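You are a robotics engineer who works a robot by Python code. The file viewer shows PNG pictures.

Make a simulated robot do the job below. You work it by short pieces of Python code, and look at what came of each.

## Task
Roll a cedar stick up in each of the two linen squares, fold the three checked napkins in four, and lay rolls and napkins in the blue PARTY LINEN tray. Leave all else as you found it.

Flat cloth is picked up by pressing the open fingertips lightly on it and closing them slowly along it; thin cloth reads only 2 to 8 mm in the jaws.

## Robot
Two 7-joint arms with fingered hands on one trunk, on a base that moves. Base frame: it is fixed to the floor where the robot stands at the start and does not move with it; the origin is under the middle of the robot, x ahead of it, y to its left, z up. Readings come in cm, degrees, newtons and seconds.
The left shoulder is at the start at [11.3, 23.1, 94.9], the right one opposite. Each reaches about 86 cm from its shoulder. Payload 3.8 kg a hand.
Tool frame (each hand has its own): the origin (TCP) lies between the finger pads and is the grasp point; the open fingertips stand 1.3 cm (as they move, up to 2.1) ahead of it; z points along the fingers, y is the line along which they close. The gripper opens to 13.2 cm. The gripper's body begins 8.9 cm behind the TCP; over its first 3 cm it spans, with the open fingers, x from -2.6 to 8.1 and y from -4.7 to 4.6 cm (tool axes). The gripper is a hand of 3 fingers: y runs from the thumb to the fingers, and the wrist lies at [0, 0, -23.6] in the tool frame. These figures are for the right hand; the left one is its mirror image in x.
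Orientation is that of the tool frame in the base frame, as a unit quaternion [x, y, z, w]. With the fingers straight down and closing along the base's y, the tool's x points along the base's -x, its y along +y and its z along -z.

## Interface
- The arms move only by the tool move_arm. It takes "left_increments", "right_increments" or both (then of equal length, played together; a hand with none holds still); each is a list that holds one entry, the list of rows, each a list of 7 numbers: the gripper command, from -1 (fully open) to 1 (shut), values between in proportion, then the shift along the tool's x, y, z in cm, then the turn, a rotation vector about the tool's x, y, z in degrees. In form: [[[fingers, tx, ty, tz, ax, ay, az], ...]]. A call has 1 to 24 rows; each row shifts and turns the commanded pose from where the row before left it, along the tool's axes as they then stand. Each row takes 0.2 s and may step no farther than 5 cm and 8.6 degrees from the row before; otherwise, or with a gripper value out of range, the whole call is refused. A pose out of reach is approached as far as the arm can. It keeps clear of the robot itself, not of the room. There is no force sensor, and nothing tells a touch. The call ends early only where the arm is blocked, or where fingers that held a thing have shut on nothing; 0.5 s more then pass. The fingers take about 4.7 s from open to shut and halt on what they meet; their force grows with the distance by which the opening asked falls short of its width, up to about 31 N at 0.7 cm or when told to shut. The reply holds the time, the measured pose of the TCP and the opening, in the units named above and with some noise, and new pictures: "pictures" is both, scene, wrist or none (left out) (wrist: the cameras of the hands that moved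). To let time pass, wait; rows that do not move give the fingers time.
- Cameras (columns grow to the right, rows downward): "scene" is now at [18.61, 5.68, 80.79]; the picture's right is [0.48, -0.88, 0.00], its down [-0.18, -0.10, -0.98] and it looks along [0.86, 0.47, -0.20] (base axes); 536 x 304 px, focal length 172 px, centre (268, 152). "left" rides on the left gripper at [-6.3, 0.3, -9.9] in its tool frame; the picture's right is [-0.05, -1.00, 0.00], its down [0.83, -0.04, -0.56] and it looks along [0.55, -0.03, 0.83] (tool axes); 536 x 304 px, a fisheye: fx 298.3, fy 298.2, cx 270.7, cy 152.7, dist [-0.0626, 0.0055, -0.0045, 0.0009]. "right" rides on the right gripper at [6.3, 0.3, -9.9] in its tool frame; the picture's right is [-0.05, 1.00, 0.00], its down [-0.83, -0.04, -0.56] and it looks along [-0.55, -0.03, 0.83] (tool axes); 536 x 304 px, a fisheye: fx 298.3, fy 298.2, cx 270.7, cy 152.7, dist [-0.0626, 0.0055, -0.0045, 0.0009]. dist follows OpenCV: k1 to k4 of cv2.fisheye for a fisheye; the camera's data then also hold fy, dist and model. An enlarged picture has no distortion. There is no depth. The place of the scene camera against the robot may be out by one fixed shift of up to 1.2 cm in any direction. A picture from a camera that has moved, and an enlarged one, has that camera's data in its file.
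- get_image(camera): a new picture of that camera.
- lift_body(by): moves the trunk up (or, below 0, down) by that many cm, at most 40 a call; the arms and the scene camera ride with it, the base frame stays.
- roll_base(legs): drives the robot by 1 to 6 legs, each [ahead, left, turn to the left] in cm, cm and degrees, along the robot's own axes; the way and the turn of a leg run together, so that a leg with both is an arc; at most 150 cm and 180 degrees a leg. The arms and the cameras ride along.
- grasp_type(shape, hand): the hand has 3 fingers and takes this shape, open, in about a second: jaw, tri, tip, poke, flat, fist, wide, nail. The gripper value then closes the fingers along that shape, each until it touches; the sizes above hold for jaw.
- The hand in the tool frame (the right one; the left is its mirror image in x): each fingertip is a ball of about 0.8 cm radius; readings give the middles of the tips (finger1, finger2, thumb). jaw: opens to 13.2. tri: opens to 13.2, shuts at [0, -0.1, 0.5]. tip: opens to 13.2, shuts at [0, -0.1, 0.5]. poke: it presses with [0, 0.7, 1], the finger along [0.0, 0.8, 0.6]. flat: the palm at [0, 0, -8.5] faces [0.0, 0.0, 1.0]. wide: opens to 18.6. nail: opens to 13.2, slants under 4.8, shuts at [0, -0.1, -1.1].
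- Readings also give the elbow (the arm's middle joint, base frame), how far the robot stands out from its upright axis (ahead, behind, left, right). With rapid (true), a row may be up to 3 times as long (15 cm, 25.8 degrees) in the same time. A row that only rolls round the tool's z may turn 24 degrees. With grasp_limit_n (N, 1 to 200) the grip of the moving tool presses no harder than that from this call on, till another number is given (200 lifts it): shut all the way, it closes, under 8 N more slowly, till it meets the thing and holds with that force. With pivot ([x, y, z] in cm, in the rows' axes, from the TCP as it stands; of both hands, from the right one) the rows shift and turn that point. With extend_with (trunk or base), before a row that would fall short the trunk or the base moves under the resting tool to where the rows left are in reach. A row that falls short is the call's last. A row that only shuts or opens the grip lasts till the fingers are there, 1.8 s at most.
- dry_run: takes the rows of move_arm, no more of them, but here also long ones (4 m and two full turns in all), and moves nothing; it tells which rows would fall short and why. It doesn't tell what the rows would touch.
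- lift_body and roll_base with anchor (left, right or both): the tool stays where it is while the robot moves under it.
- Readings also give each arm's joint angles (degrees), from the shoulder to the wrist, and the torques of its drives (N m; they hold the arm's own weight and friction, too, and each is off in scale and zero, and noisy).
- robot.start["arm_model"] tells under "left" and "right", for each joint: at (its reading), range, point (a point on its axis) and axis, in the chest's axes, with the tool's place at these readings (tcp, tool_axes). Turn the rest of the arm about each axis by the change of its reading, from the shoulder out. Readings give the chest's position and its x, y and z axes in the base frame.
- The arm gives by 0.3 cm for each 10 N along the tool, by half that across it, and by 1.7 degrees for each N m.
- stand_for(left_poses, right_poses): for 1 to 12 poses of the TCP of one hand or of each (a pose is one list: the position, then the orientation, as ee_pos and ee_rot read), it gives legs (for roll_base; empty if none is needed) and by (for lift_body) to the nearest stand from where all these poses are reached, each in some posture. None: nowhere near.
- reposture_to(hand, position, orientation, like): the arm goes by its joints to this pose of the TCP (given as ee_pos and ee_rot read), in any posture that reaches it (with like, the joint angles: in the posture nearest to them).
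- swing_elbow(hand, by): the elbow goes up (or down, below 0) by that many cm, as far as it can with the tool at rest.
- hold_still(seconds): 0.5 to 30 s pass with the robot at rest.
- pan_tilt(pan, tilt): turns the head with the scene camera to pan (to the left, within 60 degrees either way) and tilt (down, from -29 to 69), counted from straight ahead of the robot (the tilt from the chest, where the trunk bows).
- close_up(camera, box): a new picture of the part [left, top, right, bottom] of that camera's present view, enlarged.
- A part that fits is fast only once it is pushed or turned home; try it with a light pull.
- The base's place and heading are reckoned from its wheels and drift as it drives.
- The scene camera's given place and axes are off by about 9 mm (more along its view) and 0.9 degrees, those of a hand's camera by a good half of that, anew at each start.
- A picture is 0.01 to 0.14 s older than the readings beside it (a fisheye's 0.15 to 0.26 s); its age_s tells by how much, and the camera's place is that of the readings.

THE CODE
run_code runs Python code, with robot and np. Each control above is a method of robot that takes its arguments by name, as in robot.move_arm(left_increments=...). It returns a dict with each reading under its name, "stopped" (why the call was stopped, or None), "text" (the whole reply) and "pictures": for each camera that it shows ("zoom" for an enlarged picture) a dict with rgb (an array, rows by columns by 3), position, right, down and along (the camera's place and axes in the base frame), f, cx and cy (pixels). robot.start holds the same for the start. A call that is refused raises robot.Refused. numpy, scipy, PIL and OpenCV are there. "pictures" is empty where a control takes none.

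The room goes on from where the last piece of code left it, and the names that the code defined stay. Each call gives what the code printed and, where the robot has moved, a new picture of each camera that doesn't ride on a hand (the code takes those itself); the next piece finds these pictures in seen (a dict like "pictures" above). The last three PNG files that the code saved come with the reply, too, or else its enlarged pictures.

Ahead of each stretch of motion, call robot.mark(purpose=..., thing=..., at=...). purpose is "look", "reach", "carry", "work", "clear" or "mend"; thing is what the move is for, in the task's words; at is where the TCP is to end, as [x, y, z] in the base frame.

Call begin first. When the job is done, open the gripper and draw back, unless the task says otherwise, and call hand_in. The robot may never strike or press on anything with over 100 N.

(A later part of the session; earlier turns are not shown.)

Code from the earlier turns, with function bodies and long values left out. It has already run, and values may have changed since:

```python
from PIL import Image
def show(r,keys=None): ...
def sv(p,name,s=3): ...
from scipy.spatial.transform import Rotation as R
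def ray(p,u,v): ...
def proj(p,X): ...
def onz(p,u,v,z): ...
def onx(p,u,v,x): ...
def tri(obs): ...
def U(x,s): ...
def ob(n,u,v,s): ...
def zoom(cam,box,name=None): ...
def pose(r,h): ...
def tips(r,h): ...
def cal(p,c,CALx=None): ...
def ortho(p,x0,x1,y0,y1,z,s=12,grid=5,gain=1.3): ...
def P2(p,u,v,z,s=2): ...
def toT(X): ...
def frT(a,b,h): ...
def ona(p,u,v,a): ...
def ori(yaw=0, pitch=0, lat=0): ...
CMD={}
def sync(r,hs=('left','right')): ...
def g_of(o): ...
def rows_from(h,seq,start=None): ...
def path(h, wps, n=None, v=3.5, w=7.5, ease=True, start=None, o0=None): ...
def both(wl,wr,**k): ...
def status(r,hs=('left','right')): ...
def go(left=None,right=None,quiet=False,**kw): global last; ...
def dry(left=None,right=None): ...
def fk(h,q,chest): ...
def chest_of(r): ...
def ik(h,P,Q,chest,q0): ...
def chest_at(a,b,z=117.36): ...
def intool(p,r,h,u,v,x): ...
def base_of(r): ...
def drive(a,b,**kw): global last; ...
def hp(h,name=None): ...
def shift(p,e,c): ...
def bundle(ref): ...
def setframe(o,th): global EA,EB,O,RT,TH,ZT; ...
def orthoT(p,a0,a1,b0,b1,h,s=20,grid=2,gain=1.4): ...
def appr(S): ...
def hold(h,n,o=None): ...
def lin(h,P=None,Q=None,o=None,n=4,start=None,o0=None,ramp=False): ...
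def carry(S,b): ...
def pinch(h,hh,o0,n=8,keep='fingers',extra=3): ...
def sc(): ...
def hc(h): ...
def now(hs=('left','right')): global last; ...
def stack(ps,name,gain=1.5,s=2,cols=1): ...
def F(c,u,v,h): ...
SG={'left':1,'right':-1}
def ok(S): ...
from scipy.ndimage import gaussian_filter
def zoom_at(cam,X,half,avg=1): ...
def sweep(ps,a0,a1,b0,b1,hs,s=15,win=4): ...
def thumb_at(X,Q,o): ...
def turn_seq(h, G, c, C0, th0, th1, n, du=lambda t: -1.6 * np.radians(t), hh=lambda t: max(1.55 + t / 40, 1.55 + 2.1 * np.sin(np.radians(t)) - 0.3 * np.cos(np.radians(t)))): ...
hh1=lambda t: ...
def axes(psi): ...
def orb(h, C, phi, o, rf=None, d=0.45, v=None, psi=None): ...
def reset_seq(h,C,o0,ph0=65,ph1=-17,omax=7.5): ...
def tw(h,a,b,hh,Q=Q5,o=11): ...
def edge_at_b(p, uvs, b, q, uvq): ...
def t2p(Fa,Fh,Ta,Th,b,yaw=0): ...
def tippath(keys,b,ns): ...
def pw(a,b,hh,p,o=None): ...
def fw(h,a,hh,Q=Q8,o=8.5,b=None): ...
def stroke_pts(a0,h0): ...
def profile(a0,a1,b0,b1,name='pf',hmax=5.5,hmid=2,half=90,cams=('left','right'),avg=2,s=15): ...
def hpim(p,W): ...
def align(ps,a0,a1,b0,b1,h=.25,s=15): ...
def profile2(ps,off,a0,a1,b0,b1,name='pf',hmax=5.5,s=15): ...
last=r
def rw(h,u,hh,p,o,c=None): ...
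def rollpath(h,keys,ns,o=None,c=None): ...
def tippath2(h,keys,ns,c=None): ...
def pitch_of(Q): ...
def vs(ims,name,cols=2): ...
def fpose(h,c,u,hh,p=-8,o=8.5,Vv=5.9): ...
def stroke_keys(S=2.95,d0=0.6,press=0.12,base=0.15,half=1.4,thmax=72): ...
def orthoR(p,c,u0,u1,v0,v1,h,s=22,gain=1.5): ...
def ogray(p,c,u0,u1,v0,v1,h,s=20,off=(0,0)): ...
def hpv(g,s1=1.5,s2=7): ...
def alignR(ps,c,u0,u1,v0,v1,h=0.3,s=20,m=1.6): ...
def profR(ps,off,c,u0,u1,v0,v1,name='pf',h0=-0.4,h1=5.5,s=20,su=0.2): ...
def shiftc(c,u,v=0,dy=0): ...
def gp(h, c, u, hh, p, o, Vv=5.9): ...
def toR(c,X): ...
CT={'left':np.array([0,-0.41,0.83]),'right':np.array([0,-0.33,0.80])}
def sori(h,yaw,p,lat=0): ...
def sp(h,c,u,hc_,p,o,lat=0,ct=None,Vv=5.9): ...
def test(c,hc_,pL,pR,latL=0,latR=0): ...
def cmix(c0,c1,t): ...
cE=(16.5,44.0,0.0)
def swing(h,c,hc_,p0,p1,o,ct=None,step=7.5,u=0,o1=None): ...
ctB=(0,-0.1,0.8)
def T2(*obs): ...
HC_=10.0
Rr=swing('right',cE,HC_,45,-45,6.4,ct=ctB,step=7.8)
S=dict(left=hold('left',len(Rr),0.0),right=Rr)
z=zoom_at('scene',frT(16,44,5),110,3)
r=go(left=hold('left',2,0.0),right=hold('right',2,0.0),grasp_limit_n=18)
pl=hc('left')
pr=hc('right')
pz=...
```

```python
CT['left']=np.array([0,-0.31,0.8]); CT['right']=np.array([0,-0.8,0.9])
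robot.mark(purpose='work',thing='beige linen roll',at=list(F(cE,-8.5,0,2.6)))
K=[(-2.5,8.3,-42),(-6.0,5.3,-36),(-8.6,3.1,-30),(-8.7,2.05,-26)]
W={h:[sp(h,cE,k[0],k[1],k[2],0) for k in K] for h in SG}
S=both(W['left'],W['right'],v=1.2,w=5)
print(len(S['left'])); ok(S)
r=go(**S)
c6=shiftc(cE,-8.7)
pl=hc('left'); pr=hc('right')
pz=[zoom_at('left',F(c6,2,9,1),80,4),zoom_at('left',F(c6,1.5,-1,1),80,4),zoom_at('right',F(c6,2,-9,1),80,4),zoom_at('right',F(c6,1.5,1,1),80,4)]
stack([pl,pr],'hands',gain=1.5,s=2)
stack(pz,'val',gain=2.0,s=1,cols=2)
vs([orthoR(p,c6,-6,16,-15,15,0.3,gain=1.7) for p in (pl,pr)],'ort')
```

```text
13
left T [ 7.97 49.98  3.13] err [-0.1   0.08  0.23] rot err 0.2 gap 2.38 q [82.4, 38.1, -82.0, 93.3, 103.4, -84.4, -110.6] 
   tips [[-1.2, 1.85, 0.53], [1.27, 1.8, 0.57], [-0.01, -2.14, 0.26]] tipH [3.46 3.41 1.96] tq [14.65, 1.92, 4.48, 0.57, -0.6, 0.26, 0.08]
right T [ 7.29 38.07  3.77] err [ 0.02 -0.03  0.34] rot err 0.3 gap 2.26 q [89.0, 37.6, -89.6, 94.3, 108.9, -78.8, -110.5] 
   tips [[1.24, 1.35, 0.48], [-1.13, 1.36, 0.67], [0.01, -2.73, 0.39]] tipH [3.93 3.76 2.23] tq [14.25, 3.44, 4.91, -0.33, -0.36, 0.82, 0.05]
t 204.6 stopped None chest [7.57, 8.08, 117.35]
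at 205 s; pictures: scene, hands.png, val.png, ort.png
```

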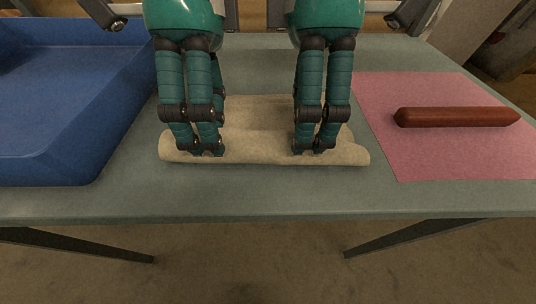

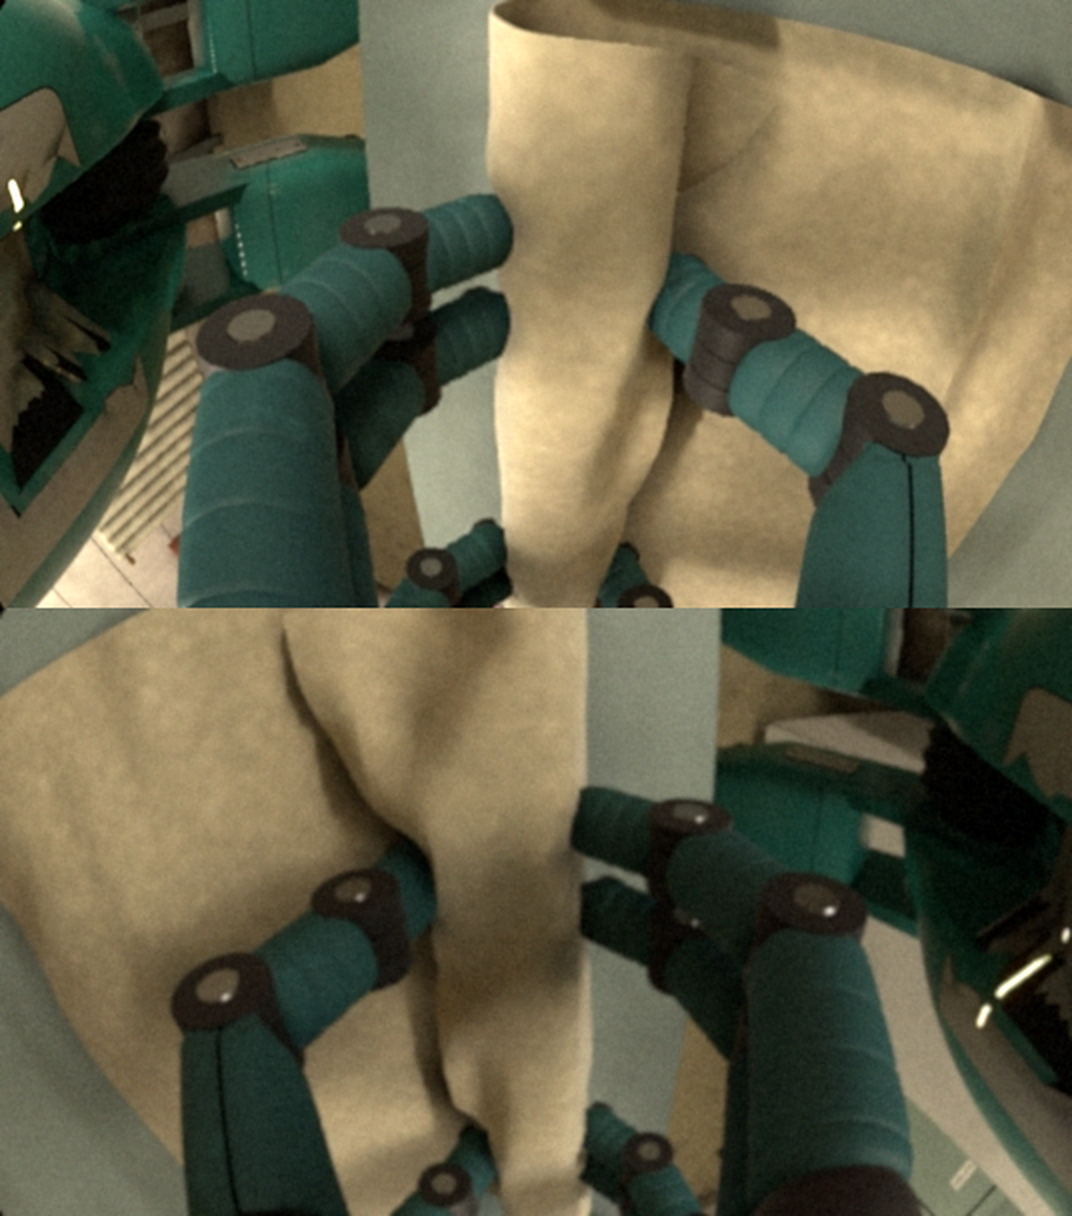

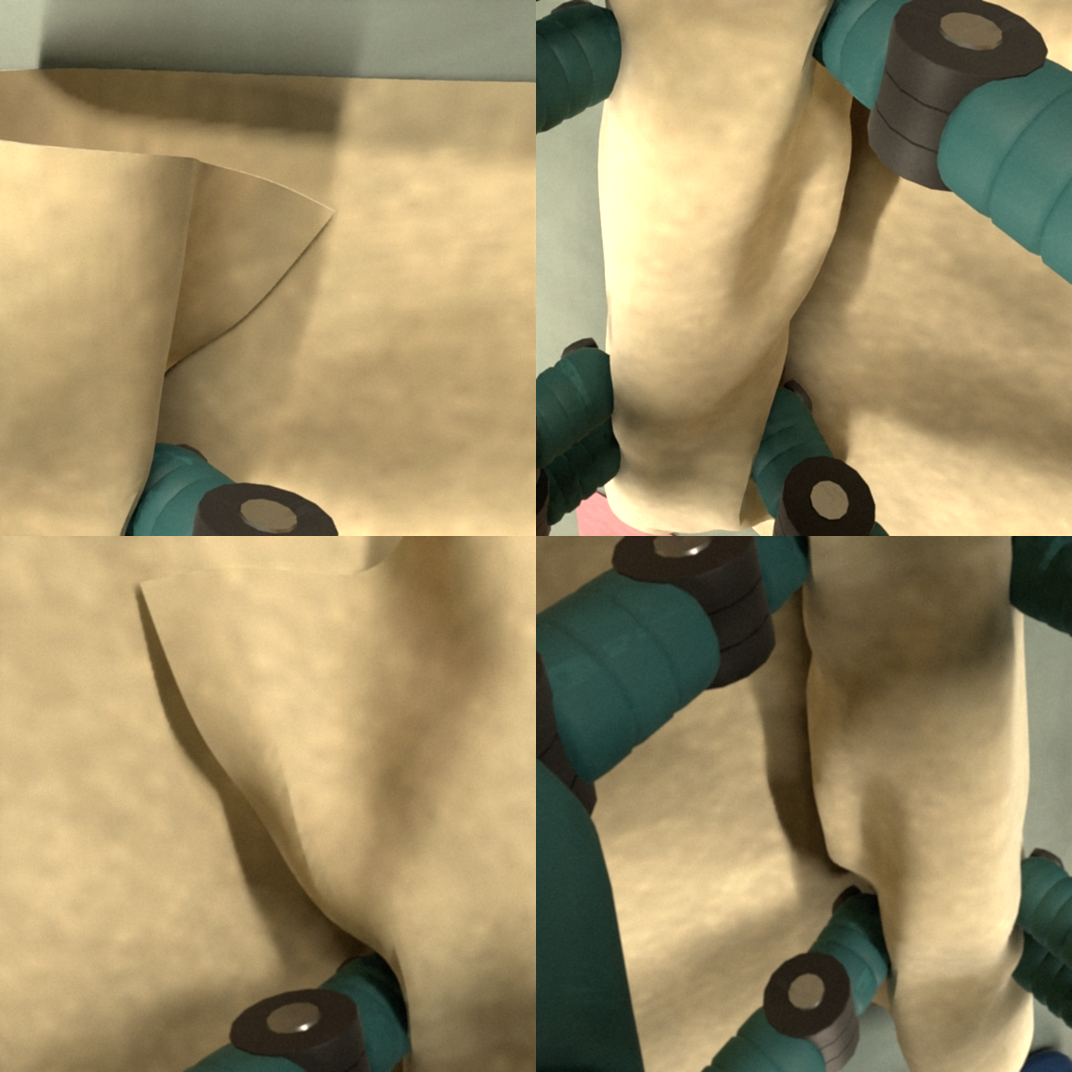

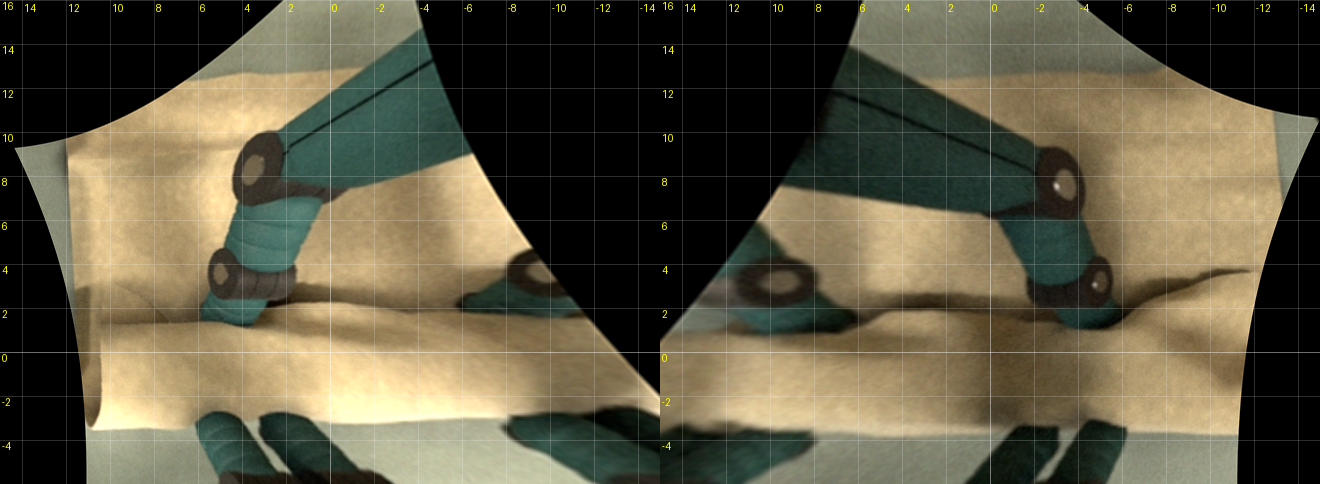

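```python
def tk(h,c,Fp,Tp,Vv=5.9,o=None):
    Fp=np.array(Fp,float);Tp=np.array(Tp,float); d=Tp-Fp
    p=np.degrees(np.arctan2(d[1],d[0])); Q=sori(h,c[2],p); m=(Fp+Tp)/2
    return (F(c,m[0],SG[h]*Vv,m[1])-Q.apply([0,0,0.47]),Q,max(np.hypot(*d)-1.65,0) if o is None else o)
def tipsR(r,h,c):
    P,Q=pose(r,h); t=np.array([toR(c,P+Q.apply(x)) for x in r[h+'_fingertips']])
    return t[:2].mean(0)[[0,2]],t[2][[0,2]]
def rot2(v,th):
    t=np.radians(th); return np.array([v[0]*np.cos(t)+v[1]*np.sin(t),-v[0]*np.sin(t)+v[1]*np.cos(t)])
PIV={}
for h in SG:
    Ft,Tt=tipsR(last,h,c6); PIV[h]=Tt-rot2((0.8,2.2),26); print(h,Ft,Tt,PIV[h])
def about(h,c,piv,dth,dz=0):
    P,Q=CMD[h]; X=F(c,piv[0],SG[h]*5.9,piv[1]); eb=F(c,0,1,0)-F(c,0,0,0)
    Rq=R.from_rotvec(np.radians(dth)*eb); return (X+Rq.apply(P-X)+np.array([0,0,dz]),Rq*Q,0)
DZ={'left':0.2,'right':0.27}
S={h:[about(h,c6,PIV[h]-[0,DZ[h]],d,DZ[h]*min(1,d/9)) for d in (4.5,9,13.5,18)] for h in SG}
ok(S); r=go(**S)
for h in SG: print(h,tipsR(r,h,c6))
```

```text
left [-1.71  3.44] [1.98 1.96] [0.3  0.33]
right [-1.98  3.85] [1.78 2.23] [0.1 0.6]
left T [ 8.94 50.02  3.14] err [0.01 0.12 0.16] rot err 0.3 gap 2.4 q [80.2, 29.3, -80.3, 69.6, 115.3, -98.4, -124.7] 
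   tips [[-1.2, 1.85, 0.53], [1.27, 1.8, 0.57], [-0.01, -2.14, 0.26]] tipH [4.03 3.98 1.47] tq [15.73, 2.02, 4.01, 1.12, -0.12, -0.03, 0.14]
right T [ 8.36 38.1   3.96] err [0.1  0.   0.22] rot err 0.4 gap 2.24 q [84.9, 29.3, -87.0, 70.9, 121.5, -94.5, -124.7] 
   tips [[1.24, 1.35, 0.48], [-1.13, 1.36, 0.67], [0.01, -2.73, 0.39]] tipH [4.55 4.41 1.79] tq [15.15, 3.28, 4.96, -0.12, 0.27, -0.03, 0.02]
t 206.1 stopped None chest [7.67, 8.11, 117.31]
left (array([-0.55,  4.01]), array([2.51, 1.47]))
right (array([-0.81,  4.48]), array([2.26, 1.79]))
at 206 s; pictures: scene
```

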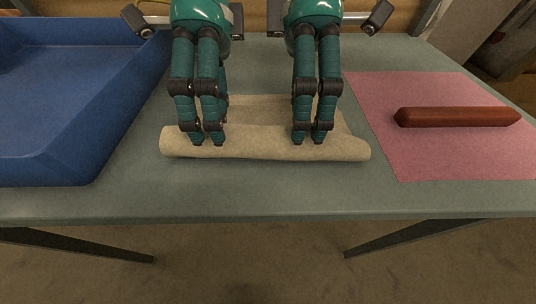

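```python
def Fk(th,s,piv=(0.3,0.33)): return np.array(piv)+rot2((-3.16,s),th)
KEY=[((-0.75,4.35),(2.65,1.5)),((-0.55,4.12),(3.5,1.8)),(Fk(52,1.9),(4.4,2.0)),(Fk(62,1.7),(5.5,2.2)),(Fk(74,1.45),(6.7,2.3)),(Fk(86,1.2)+[0,.08],(8,2.3)),(Fk(90,1.1)+[0,.12],(9.4,2.3)),(Fk(90,1.1)+[0,.12],(11.2,2.2))]
NS=[2,2,2,2,2,2,2,2]
OFF={'left':np.array([0,0.]),'right':np.array([-0.25,0.38])}
def keyrows(h,c,KEY,NS,off,start):
    rows=[];F0,T0=start
    for (F1,T1),n in zip(KEY,NS):
        F1=np.array(F1)+off;T1=np.array(T1)+off
        for i in range(1,n+1): rows.append(tk(h,c,F0+(F1-F0)*i/n,T0+(T1-T0)*i/n))
        F0,T0=F1,T1
    # the opening leads by one row
    return [(P,Q,rows[min(i+1,len(rows)-1)][2]) for i,(P,Q,o) in enumerate(rows)]
S={h:keyrows(h,c6,KEY,NS,OFF[h],tipsR(last,h,c6)) for h in SG}
print([round(x[2],1) for x in S['left']],[round(pitch_of(x[1])) for x in S['left']])
ok(S); r=go(**S)
for h in SG: print(h,tipsR(r,h,c6))
pl=hc('left'); pr=hc('right')
stack([pl,pr],'hands',gain=1.5,s=2)
z=zoom_at('scene',frT(11,44,2),120,3)
stack([z],'zs',gain=1.5,s=2)
vs([orthoR(p,c6,-4,16,-15,15,0.3,gain=1.7) for p in (pl,pr)],'ort')
```

```text
[np.float64(2.8), np.float64(2.9), np.float64(3.0), np.float64(3.2), np.float64(3.3), np.float64(3.6), np.float64(3.8), np.float64(4.1), np.float64(4.4), np.float64(4.8), np.float64(5.2), np.float64(5.8), np.float64(6.5), np.float64(7.4), np.float64(8.3), np.float64(8.3)] [-40, -40, -35, -30, -27, -24, -21, -18, -16, -14, -13, -11, -10, -9, -9, -8]
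left T [14.1  49.95  3.69] err [-0.06  0.05  0.32] rot err 0.8 gap 9.04 q [85.9, 39.9, -82.7, 96.6, 90.4, -79.1, -106.3] 
   tips [[-1.18, 5.55, 0.5], [1.18, 5.42, 0.51], [0.08, -4.99, 0.36]] tipH [4.07 4.03 2.55] tq [13.76, 2.18, 4.2, 0.59, -0.7, 0.08, 0.08]
right T [13.95 38.17  4.02] err [0.03 0.07 0.27] rot err 0.5 gap 8.88 q [93.3, 39.2, -91.6, 96.7, 95.7, -72.1, -105.9] 
   tips [[1.16, 5.44, 0.54], [-1.19, 5.5, 0.32], [0.0, -5.03, 0.38]] tipH [4.29 4.52 2.9 ] tq [14.98, 4.21, 5.28, -0.87, -0.17, 0.12, 0.05]
t 209.7 stopped None chest [7.62, 8.1, 117.33]
left (array([0.81, 4.05]), array([11.17,  2.55]))
right (array([0.67, 4.41]), array([11.07,  2.9 ]))
at 210 s; pictures: scene, hands.png, zs.png, ort.png
```

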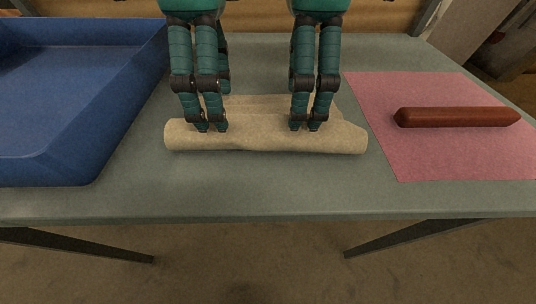

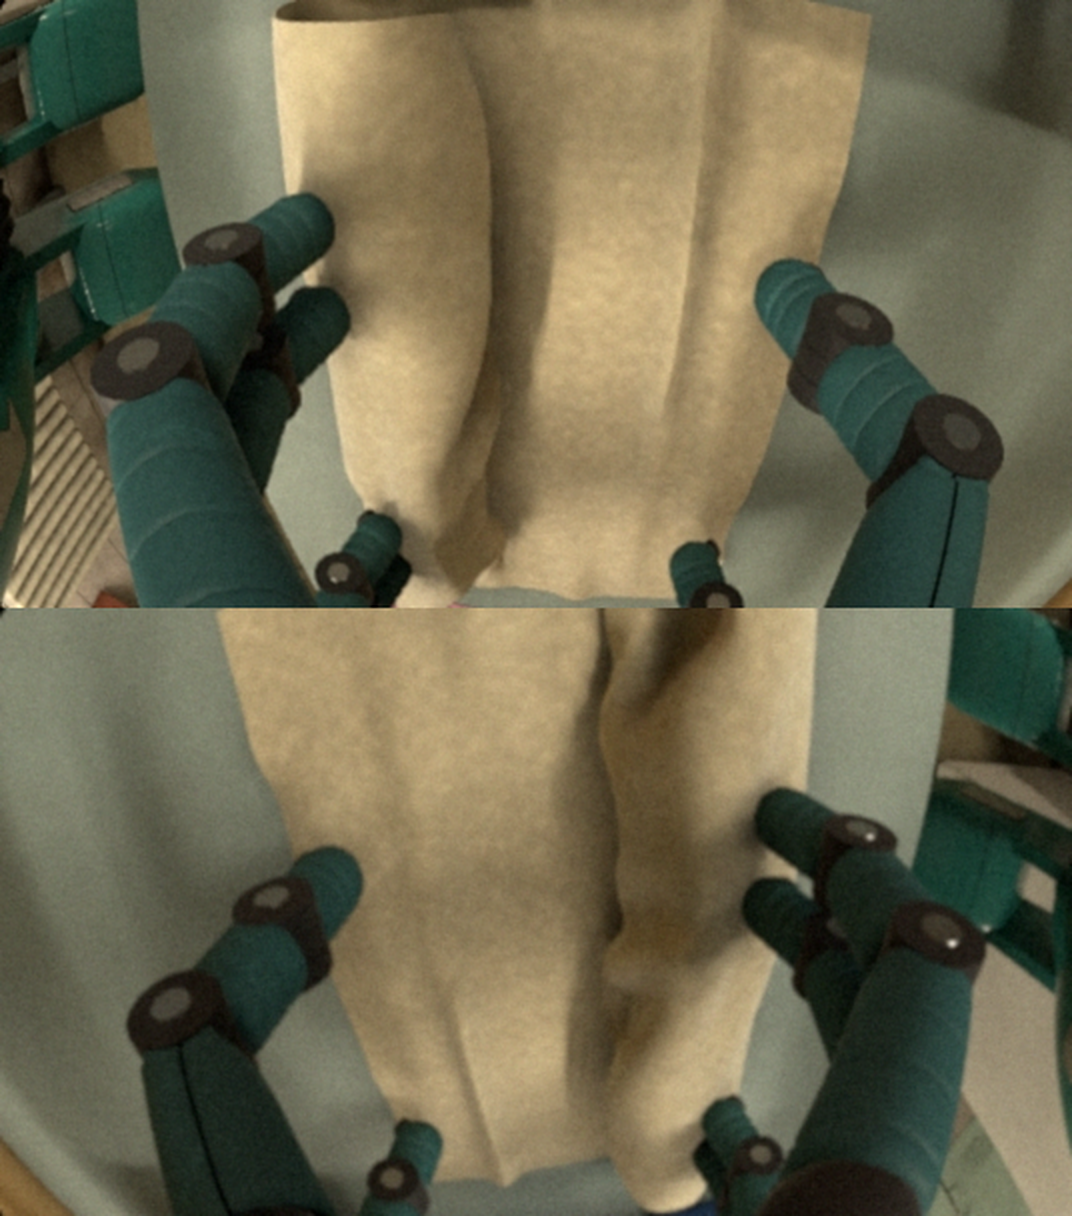

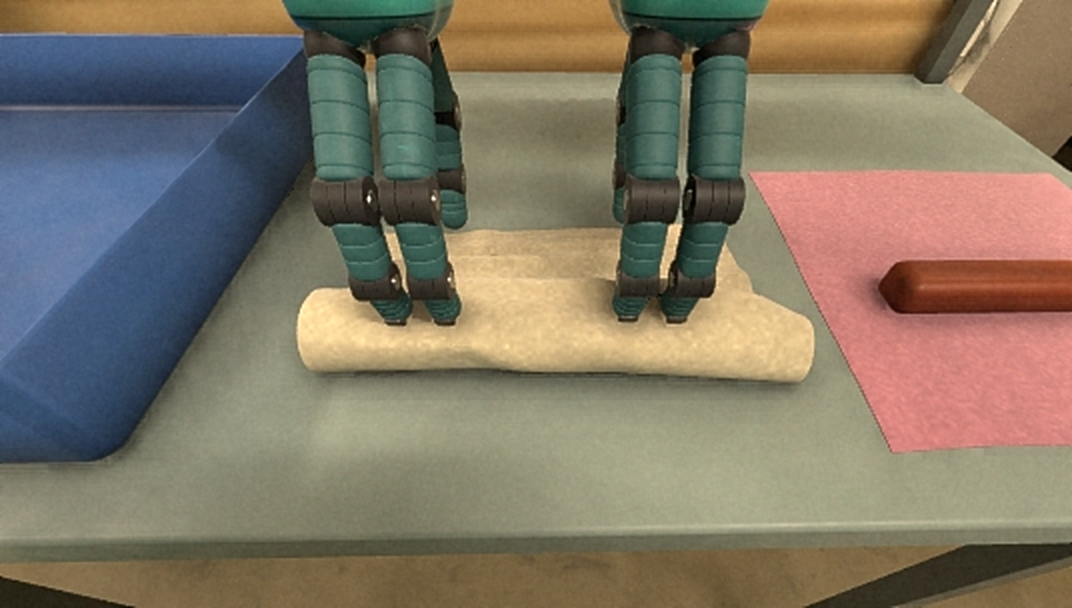

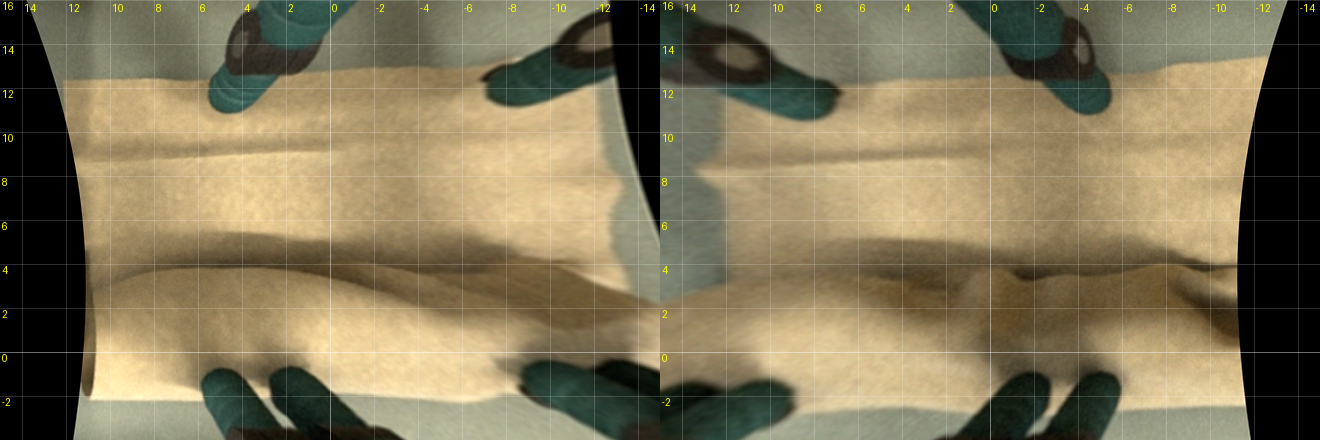

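```python
pz=[zoom_at('left',F(c6,3,8,1),80,4),zoom_at('left',F(c6,3,-2,1),70,4),zoom_at('right',F(c6,3,-8,1),80,4),zoom_at('right',F(c6,3,2,1),70,4)]
stack(pz,'val',gain=2.0,s=1,cols=2)
im=Image.open('val.png'); im=im.resize((int(im.width*1.3),int(im.height*1.3)),Image.LANCZOS); im.save('val.png')
def stereo(c,u0,u1,v0=-2,v1=2,uc=None,half=110,ua=None,dv=0.8,name='pf5',h0=1.6,h1=4.2):
    X=F(c,(u0+u1)/2 if uc is None else uc,(v0+v1)/2,1.5)
    ps=[zoom_at(cm,X,half,6) for cm in ('left','right')]
    ua=ua or (u0,u1); res=[]; hs_=np.arange(h0,h1,0.06)
    As=[np.clip(hpv(ogray(ps[0],c,ua[0],ua[1],v0,v1,hh)),-.03,.03) for hh in hs_]
    for du in np.arange(-1.0,0.3,0.05):
        M=[]
        for A,hh in zip(As,hs_):
            B=np.clip(hpv(ogray(ps[1],c,ua[0],ua[1],v0,v1,hh,20,(du,dv))),-.03,.03)
            M.append(gaussian_filter((A*B).mean(1),4)/np.sqrt(gaussian_filter((A*A).mean(1),4)*gaussian_filter((B*B).mean(1),4)))
        res.append((np.array(M).max(0).mean(),du))
    s_,du=max(res); print('match',round(float(s_),2),'du',round(du,2))
    profR(ps,(du,dv),c,u0,u1,v0,v1,name=name); return ps,du
ps,du=stereo(c6,-2,10,-1.5,1.5,ua=(5,8),h0=-0.4,h1=1.2)
```

```text
match 0.86 du -0.5
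at 210 s; pictures: val.png, pf5.png
```

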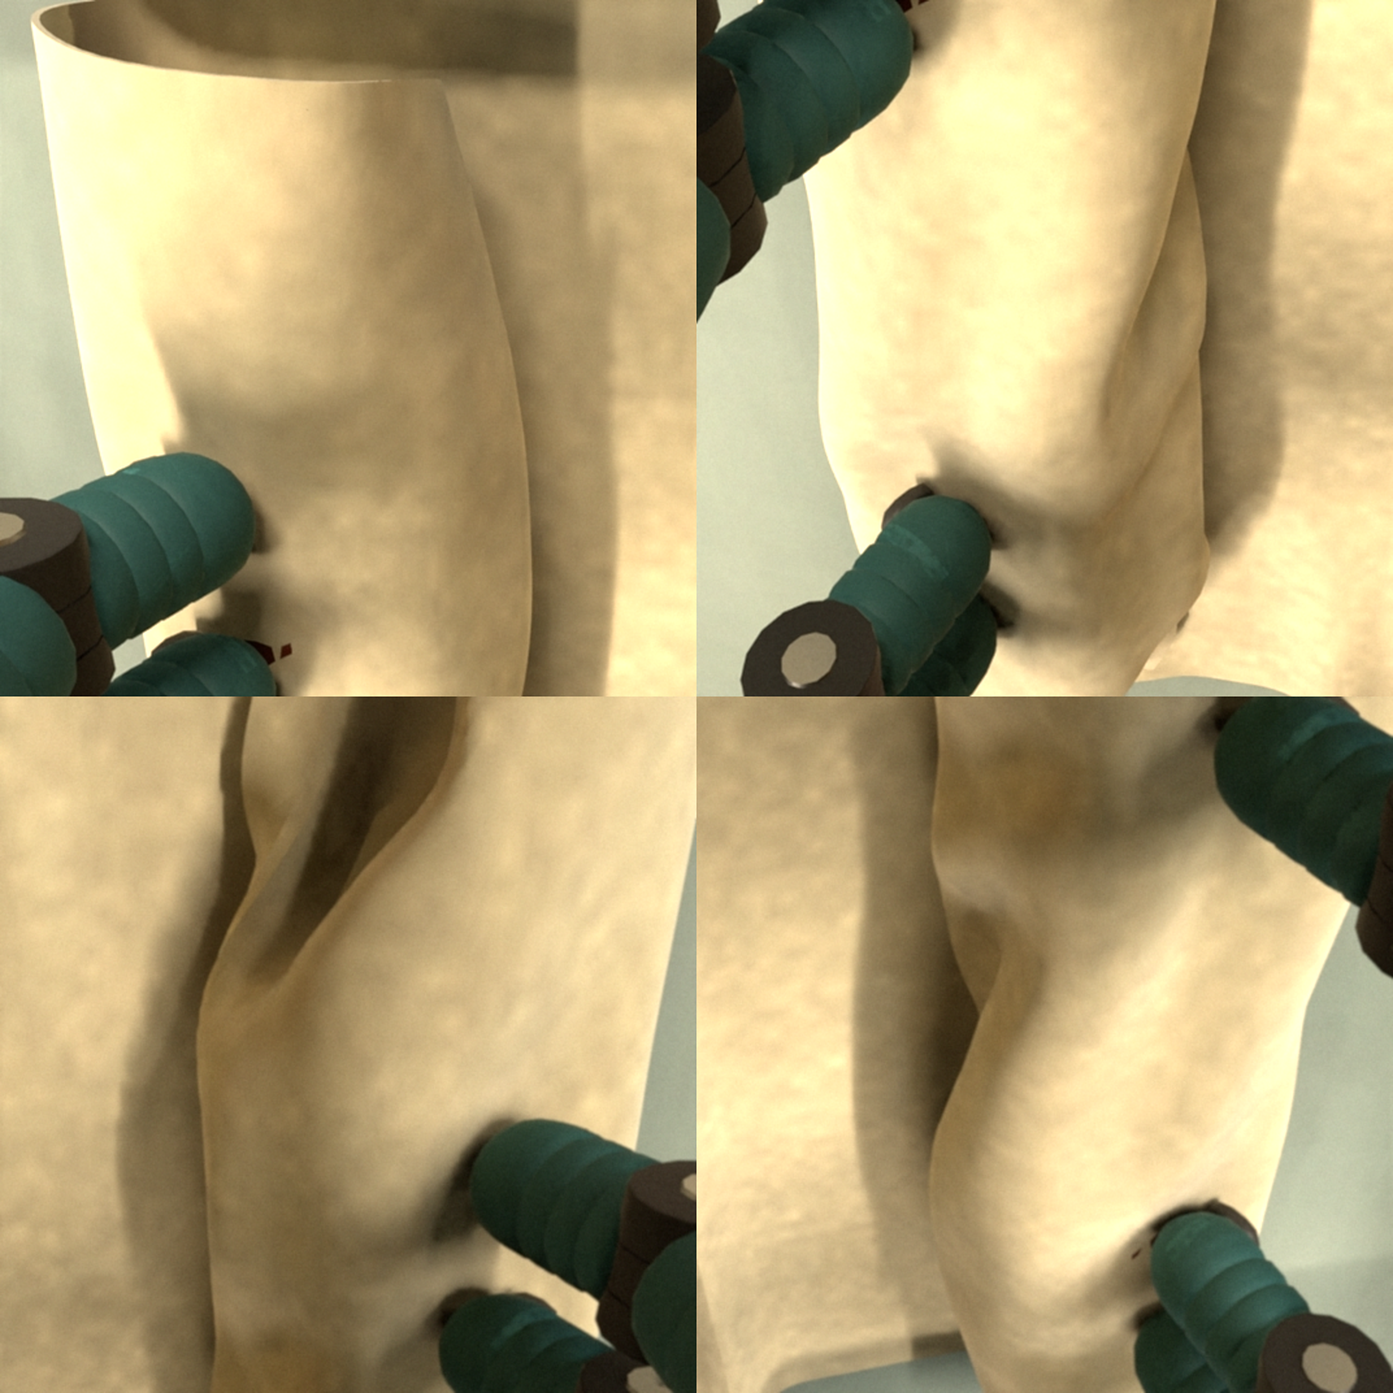

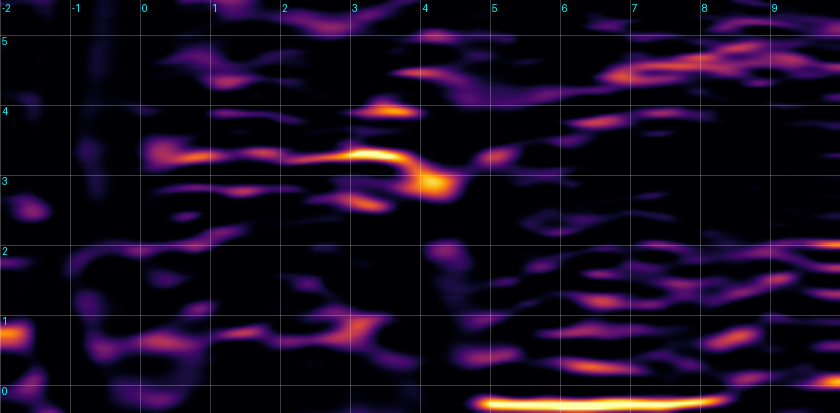

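```python
def fp(h,c,u,hh,p=-8,o=8.3):
    Q=sori(h,c[2],p); X=F(c,u+OFF[h][0],SG[h]*5.9,hh+OFF[h][1])
    return (X-Q.apply([0,o/2+0.82,0.5]),Q,o)
OFF={'left':np.array([0,0.]),'right':np.array([-0.25,0.33])}
S={h:[fp(h,c6,u,hh) for u,hh in [(1.75,3.75),(2.1,3.7),(2.45,3.6),(2.7,3.55)]] for h in SG}
r=go(**S)
for h in SG: print(h,tipsR(r,h,c6))
pl=hc('left'); pr=hc('right')
stack([pl,pr],'hands',gain=1.5,s=2)
ps,du=stereo(c6,-2,10,-1.5,1.5,ua=(6,8.5),h0=-0.5,h1=1.0)
```

```text
left T [15.36 49.93  3.69] err [-0.13  0.03  0.34] rot err 0.9 gap 8.46 q [86.2, 39.1, -82.5, 93.7, 90.6, -79.6, -108.3] 
   tips [[-1.13, 5.23, 0.58], [1.24, 4.93, 0.49], [0.08, -4.99, 0.36]] tipH [3.92 3.96 2.57] tq [14.64, 2.56, 4.48, 0.66, -1.12, 0.22, 0.13]
right T [15.27 38.13  4.  ] err [0.03 0.03 0.32] rot err 0.5 gap 8.26 q [93.2, 38.4, -91.2, 93.5, 96.2, -72.8, -107.7] 
   tips [[1.21, 4.83, 0.43], [-1.11, 5.0, 0.48], [0.0, -5.03, 0.38]] tipH [4.29 4.26 2.89] tq [14.89, 3.78, 5.0, -0.91, -0.17, -0.06, 0.01]
t 211.7 stopped None chest [7.61, 8.08, 117.31]
left (array([2.46, 3.94]), array([12.43,  2.57]))
right (array([2.54, 4.27]), array([12.39,  2.89]))
match 0.86 du -0.5
at 213 s; pictures: scene, hands.png, pf5.png
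```

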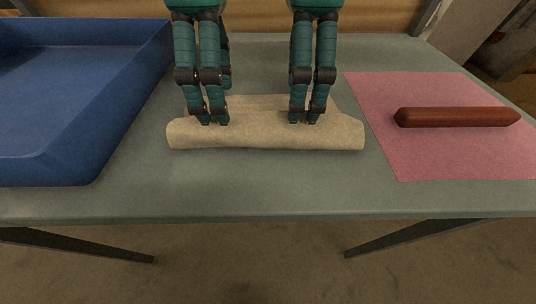

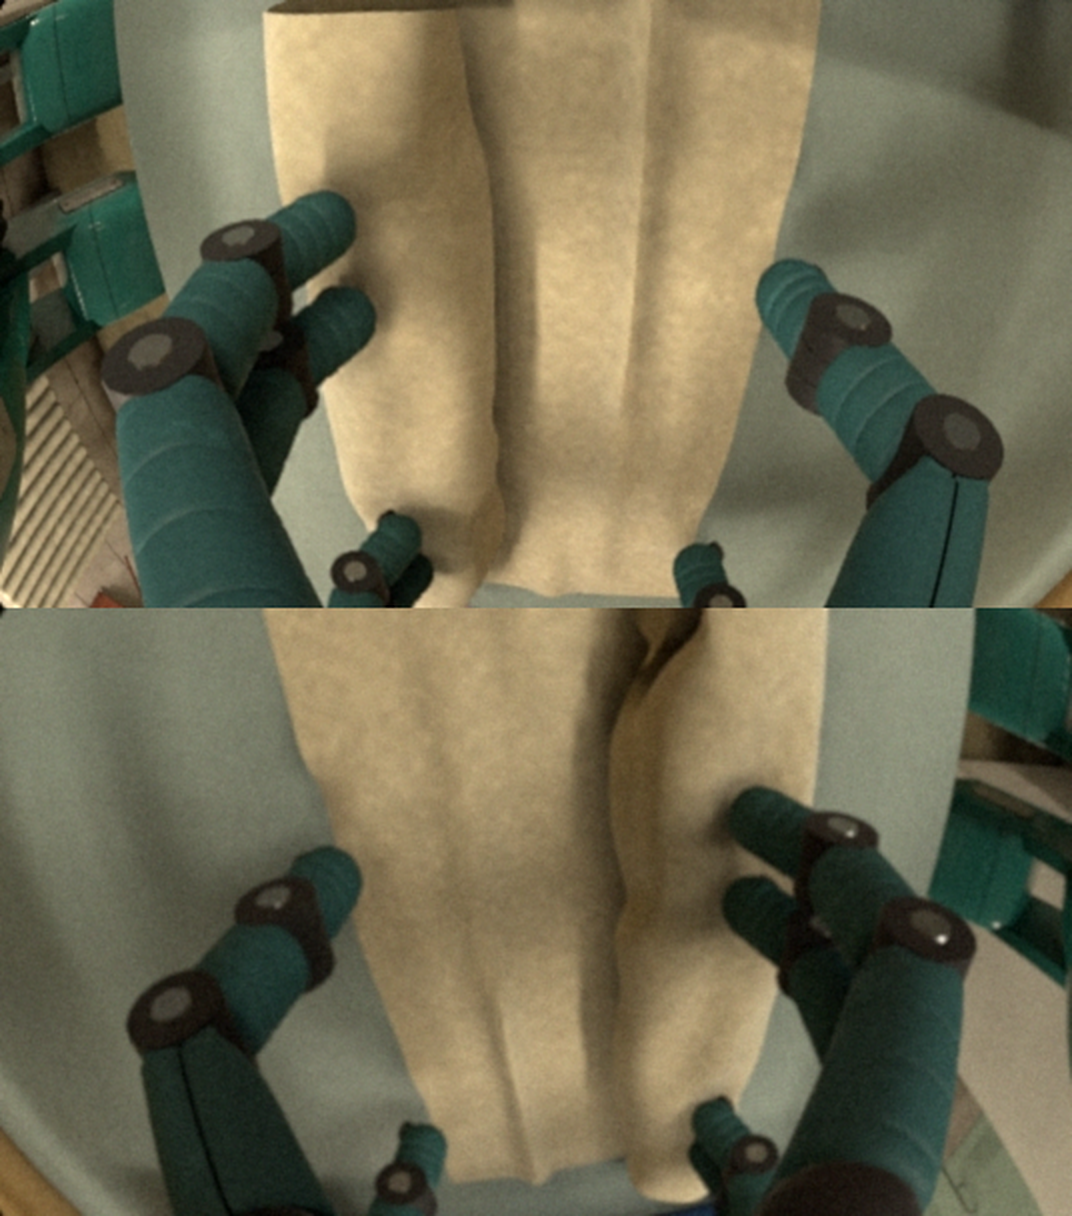

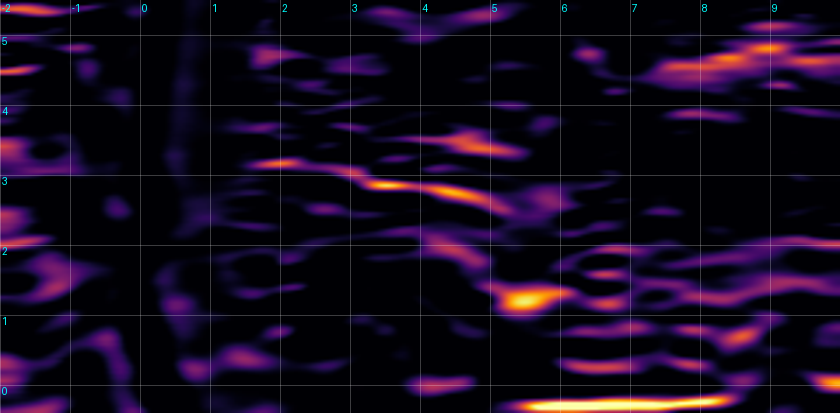

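```python
UP,DN=4.9,3.68
def walk(c,cur,mover,back,adv,dn=DN,up=UP):
    # cur: finger u of both hands, both down; 'mover' steps back, lands and drives while the other one lifts and waits
    other='left' if mover=='right' else 'right'
    S={mover:[],other:[]}
    u0=cur[mover]; u1=u0-back
    return S
def half(c,cur,down,adv,land_back=0.25,dn=DN,up=UP):
    # 'down' hand drives by adv; the other one lifts, waits and lands again land_back behind its place
    other='left' if down=='right' else 'right'
    uo=cur[other]; ud=cur[down]; ul=ud+adv/2-land_back
    D=[fp(down,c,ud+adv*t,dn+0.06*np.sin(np.pi*t)) for t in (0,0.12,0.36,0.64,0.88,1,1)]
    Oo=[fp(other,c,u,hh) for u,hh in [(uo+0.1,up-0.3),(uo+0.1,up),((uo+ul)/2,up),(ul,up),(ul,up-0.3),(ul,dn+0.3),(ul,dn)]]
    cur[down]=ud+adv; cur[other]=ul
    return {down:D,other:Oo}
def cat(*Ss): return {h:sum([S[h] for S in Ss],[]) for h in SG}
cur={'left':2.55,'right':1.1}
S0={'left':[fp('left',c6,2.6,3.62)]*4,'right':[fp('right',c6,u,hh) for u,hh in [(2.7,4.7),(1.5,4.9),(1.1,4.3),(1.1,DN)]]}
S=cat(S0,half(c6,cur,'right',2.8,0.15),half(c6,cur,'left',2.8,0.15))
print(cur)
robot.mark(purpose='work',thing='beige linen roll',at=list(F(c6,10,0,3.6)))
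r=go(**S)
for h in SG: print(h,tipsR(r,h,c6))
pl=hc('left'); pr=hc('right')
stack([pl,pr],'hands',gain=1.5,s=2)
vs([orthoR(p,c6,-2,16,-15,15,2.0,gain=1.7) for p in (pl,pr)],'ort')
z=zoom_at('scene',frT(13,44,2),120,3)
stack([z],'zs',gain=1.5,s=2)
```

```text
{'left': 5.15, 'right': 3.6}
left T [17.73 49.98  3.75] err [-0.21  0.08  0.27] rot err 0.9 gap 8.3 q [87.2, 37.7, -82.5, 87.9, 92.0, -80.0, -112.7] 
   tips [[-1.24, 4.91, 0.46], [1.2, 4.95, 0.49], [-0.03, -5.09, 0.39]] tipH [4.05 4.02 2.58] tq [15.57, 2.77, 4.71, 0.37, -0.95, 0.19, 0.08]
right T [16.16 38.12  4.02] err [0.02 0.02 0.21] rot err 0.3 gap 8.28 q [93.4, 38.0, -90.8, 91.8, 96.3, -73.3, -108.9] 
   tips [[1.21, 4.83, 0.43], [-1.11, 5.0, 0.48], [0.0, -5.03, 0.38]] tipH [4.27 4.24 2.94] tq [14.91, 3.68, 5.52, -0.8, 0.08, -0.05, 0.03]
t 216.4 stopped None chest [7.65, 8.11, 117.26]
left (array([4.99, 4.04]), array([14.9 ,  2.58]))
right (array([3.43, 4.26]), array([13.29,  2.94]))
at 216 s; pictures: scene, hands.png, ort.png, zs.png
```

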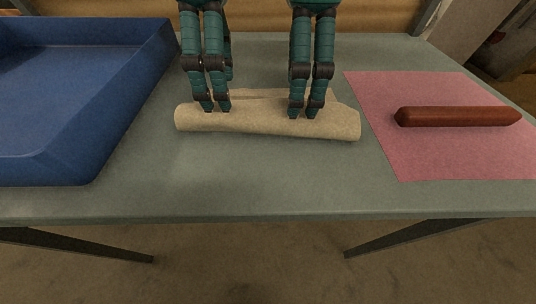

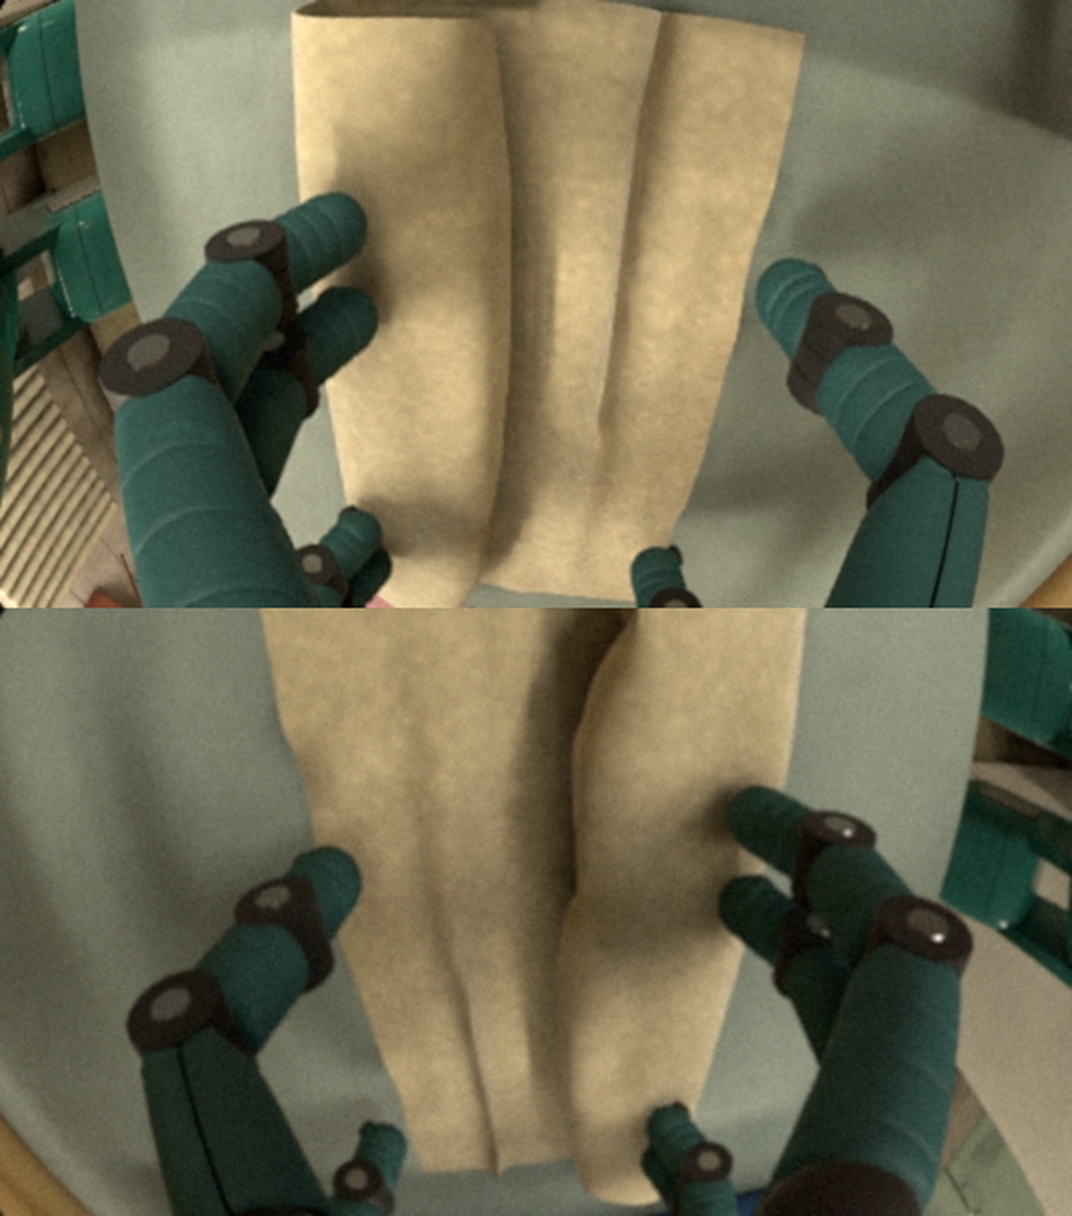

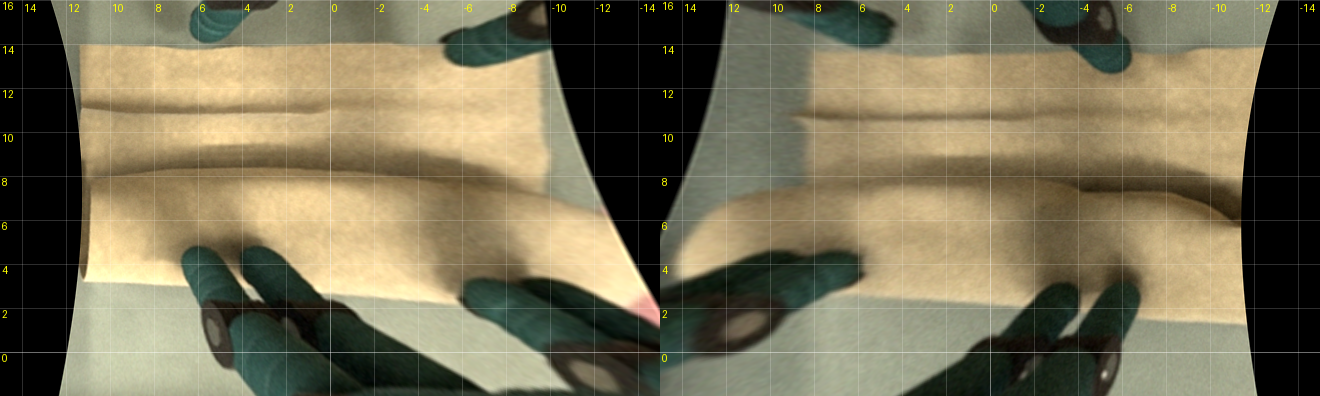

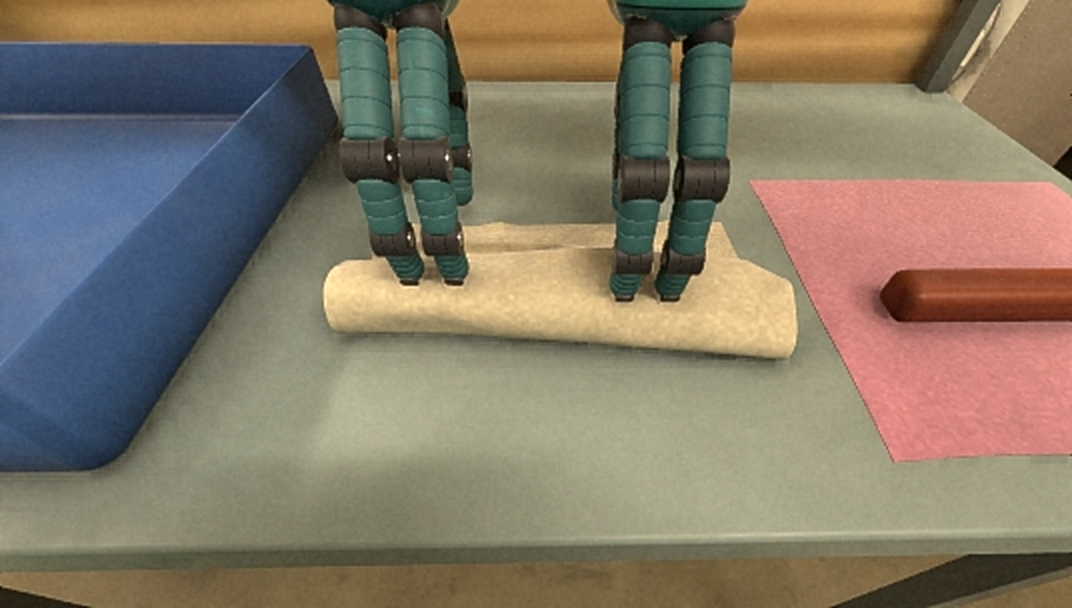

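```python
base={'left':5.05,'right':4.1}
S0={'left':[fp('left',c6,5.05,3.75)]*3,'right':[fp('right',c6,u,hh) for u,hh in [(3.7,4.35),(4.1,4.3),(4.1,3.75)]]}
ARC=[(0.3,3.8),(0.7,3.83),(1.2,3.8),(1.7,3.68),(2.2,3.48),(2.7,3.18),(3.1,2.85)]
S1={h:[fp(h,c6,base[h]+d,hh,-8+5*d/3.1) for d,hh in ARC] for h in SG}
r=go(**cat(S0,S1))
for h in SG: print(h,tipsR(r,h,c6))
r=robot.hold_still(seconds=0.5) if False else r
pl=hc('left'); pr=hc('right')
stack([pl,pr],'hands',gain=1.5,s=2)
vs([orthoR(p,c6,-2,18,-15,15,1.0,gain=1.7) for p in (pl,pr)],'ort')
z=zoom_at('scene',frT(14,44,2),120,3)
stack([z],'zs',gain=1.5,s=2)
```

```text
left T [20.46 49.87  3.92] err [-0.48 -0.03  0.83] rot err 2.1 gap 8.82 q [87.6, 36.6, -82.3, 84.0, 89.6, -78.9, -115.1] 
   tips [[-1.15, 5.48, 0.37], [1.2, 5.38, 0.37], [0.05, -5.0, 0.4]] tipH [4.04 4.03 3.08] tq [11.39, 2.04, 1.25, -0.63, -2.77, 0.91, 0.09]
right T [19.5  38.26  4.25] err [-0.23  0.16  0.83] rot err 1.5 gap 8.66 q [94.2, 36.5, -91.3, 86.5, 94.9, -72.1, -112.3] 
   tips [[1.23, 5.37, 0.42], [-1.17, 5.34, 0.39], [0.0, -5.03, 0.38]] tipH [4.25 4.28 3.48] tq [11.84, 3.32, 1.81, -2.27, -1.63, 0.89, 0.13]
t 219.0 stopped None chest [7.41, 8.07, 117.31]
left (array([7.22, 4.04]), array([17.6 ,  3.08]))
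right (array([6.33, 4.26]), array([16.69,  3.48]))
at 219 s; pictures: scene, hands.png, ort.png, zs.png
```

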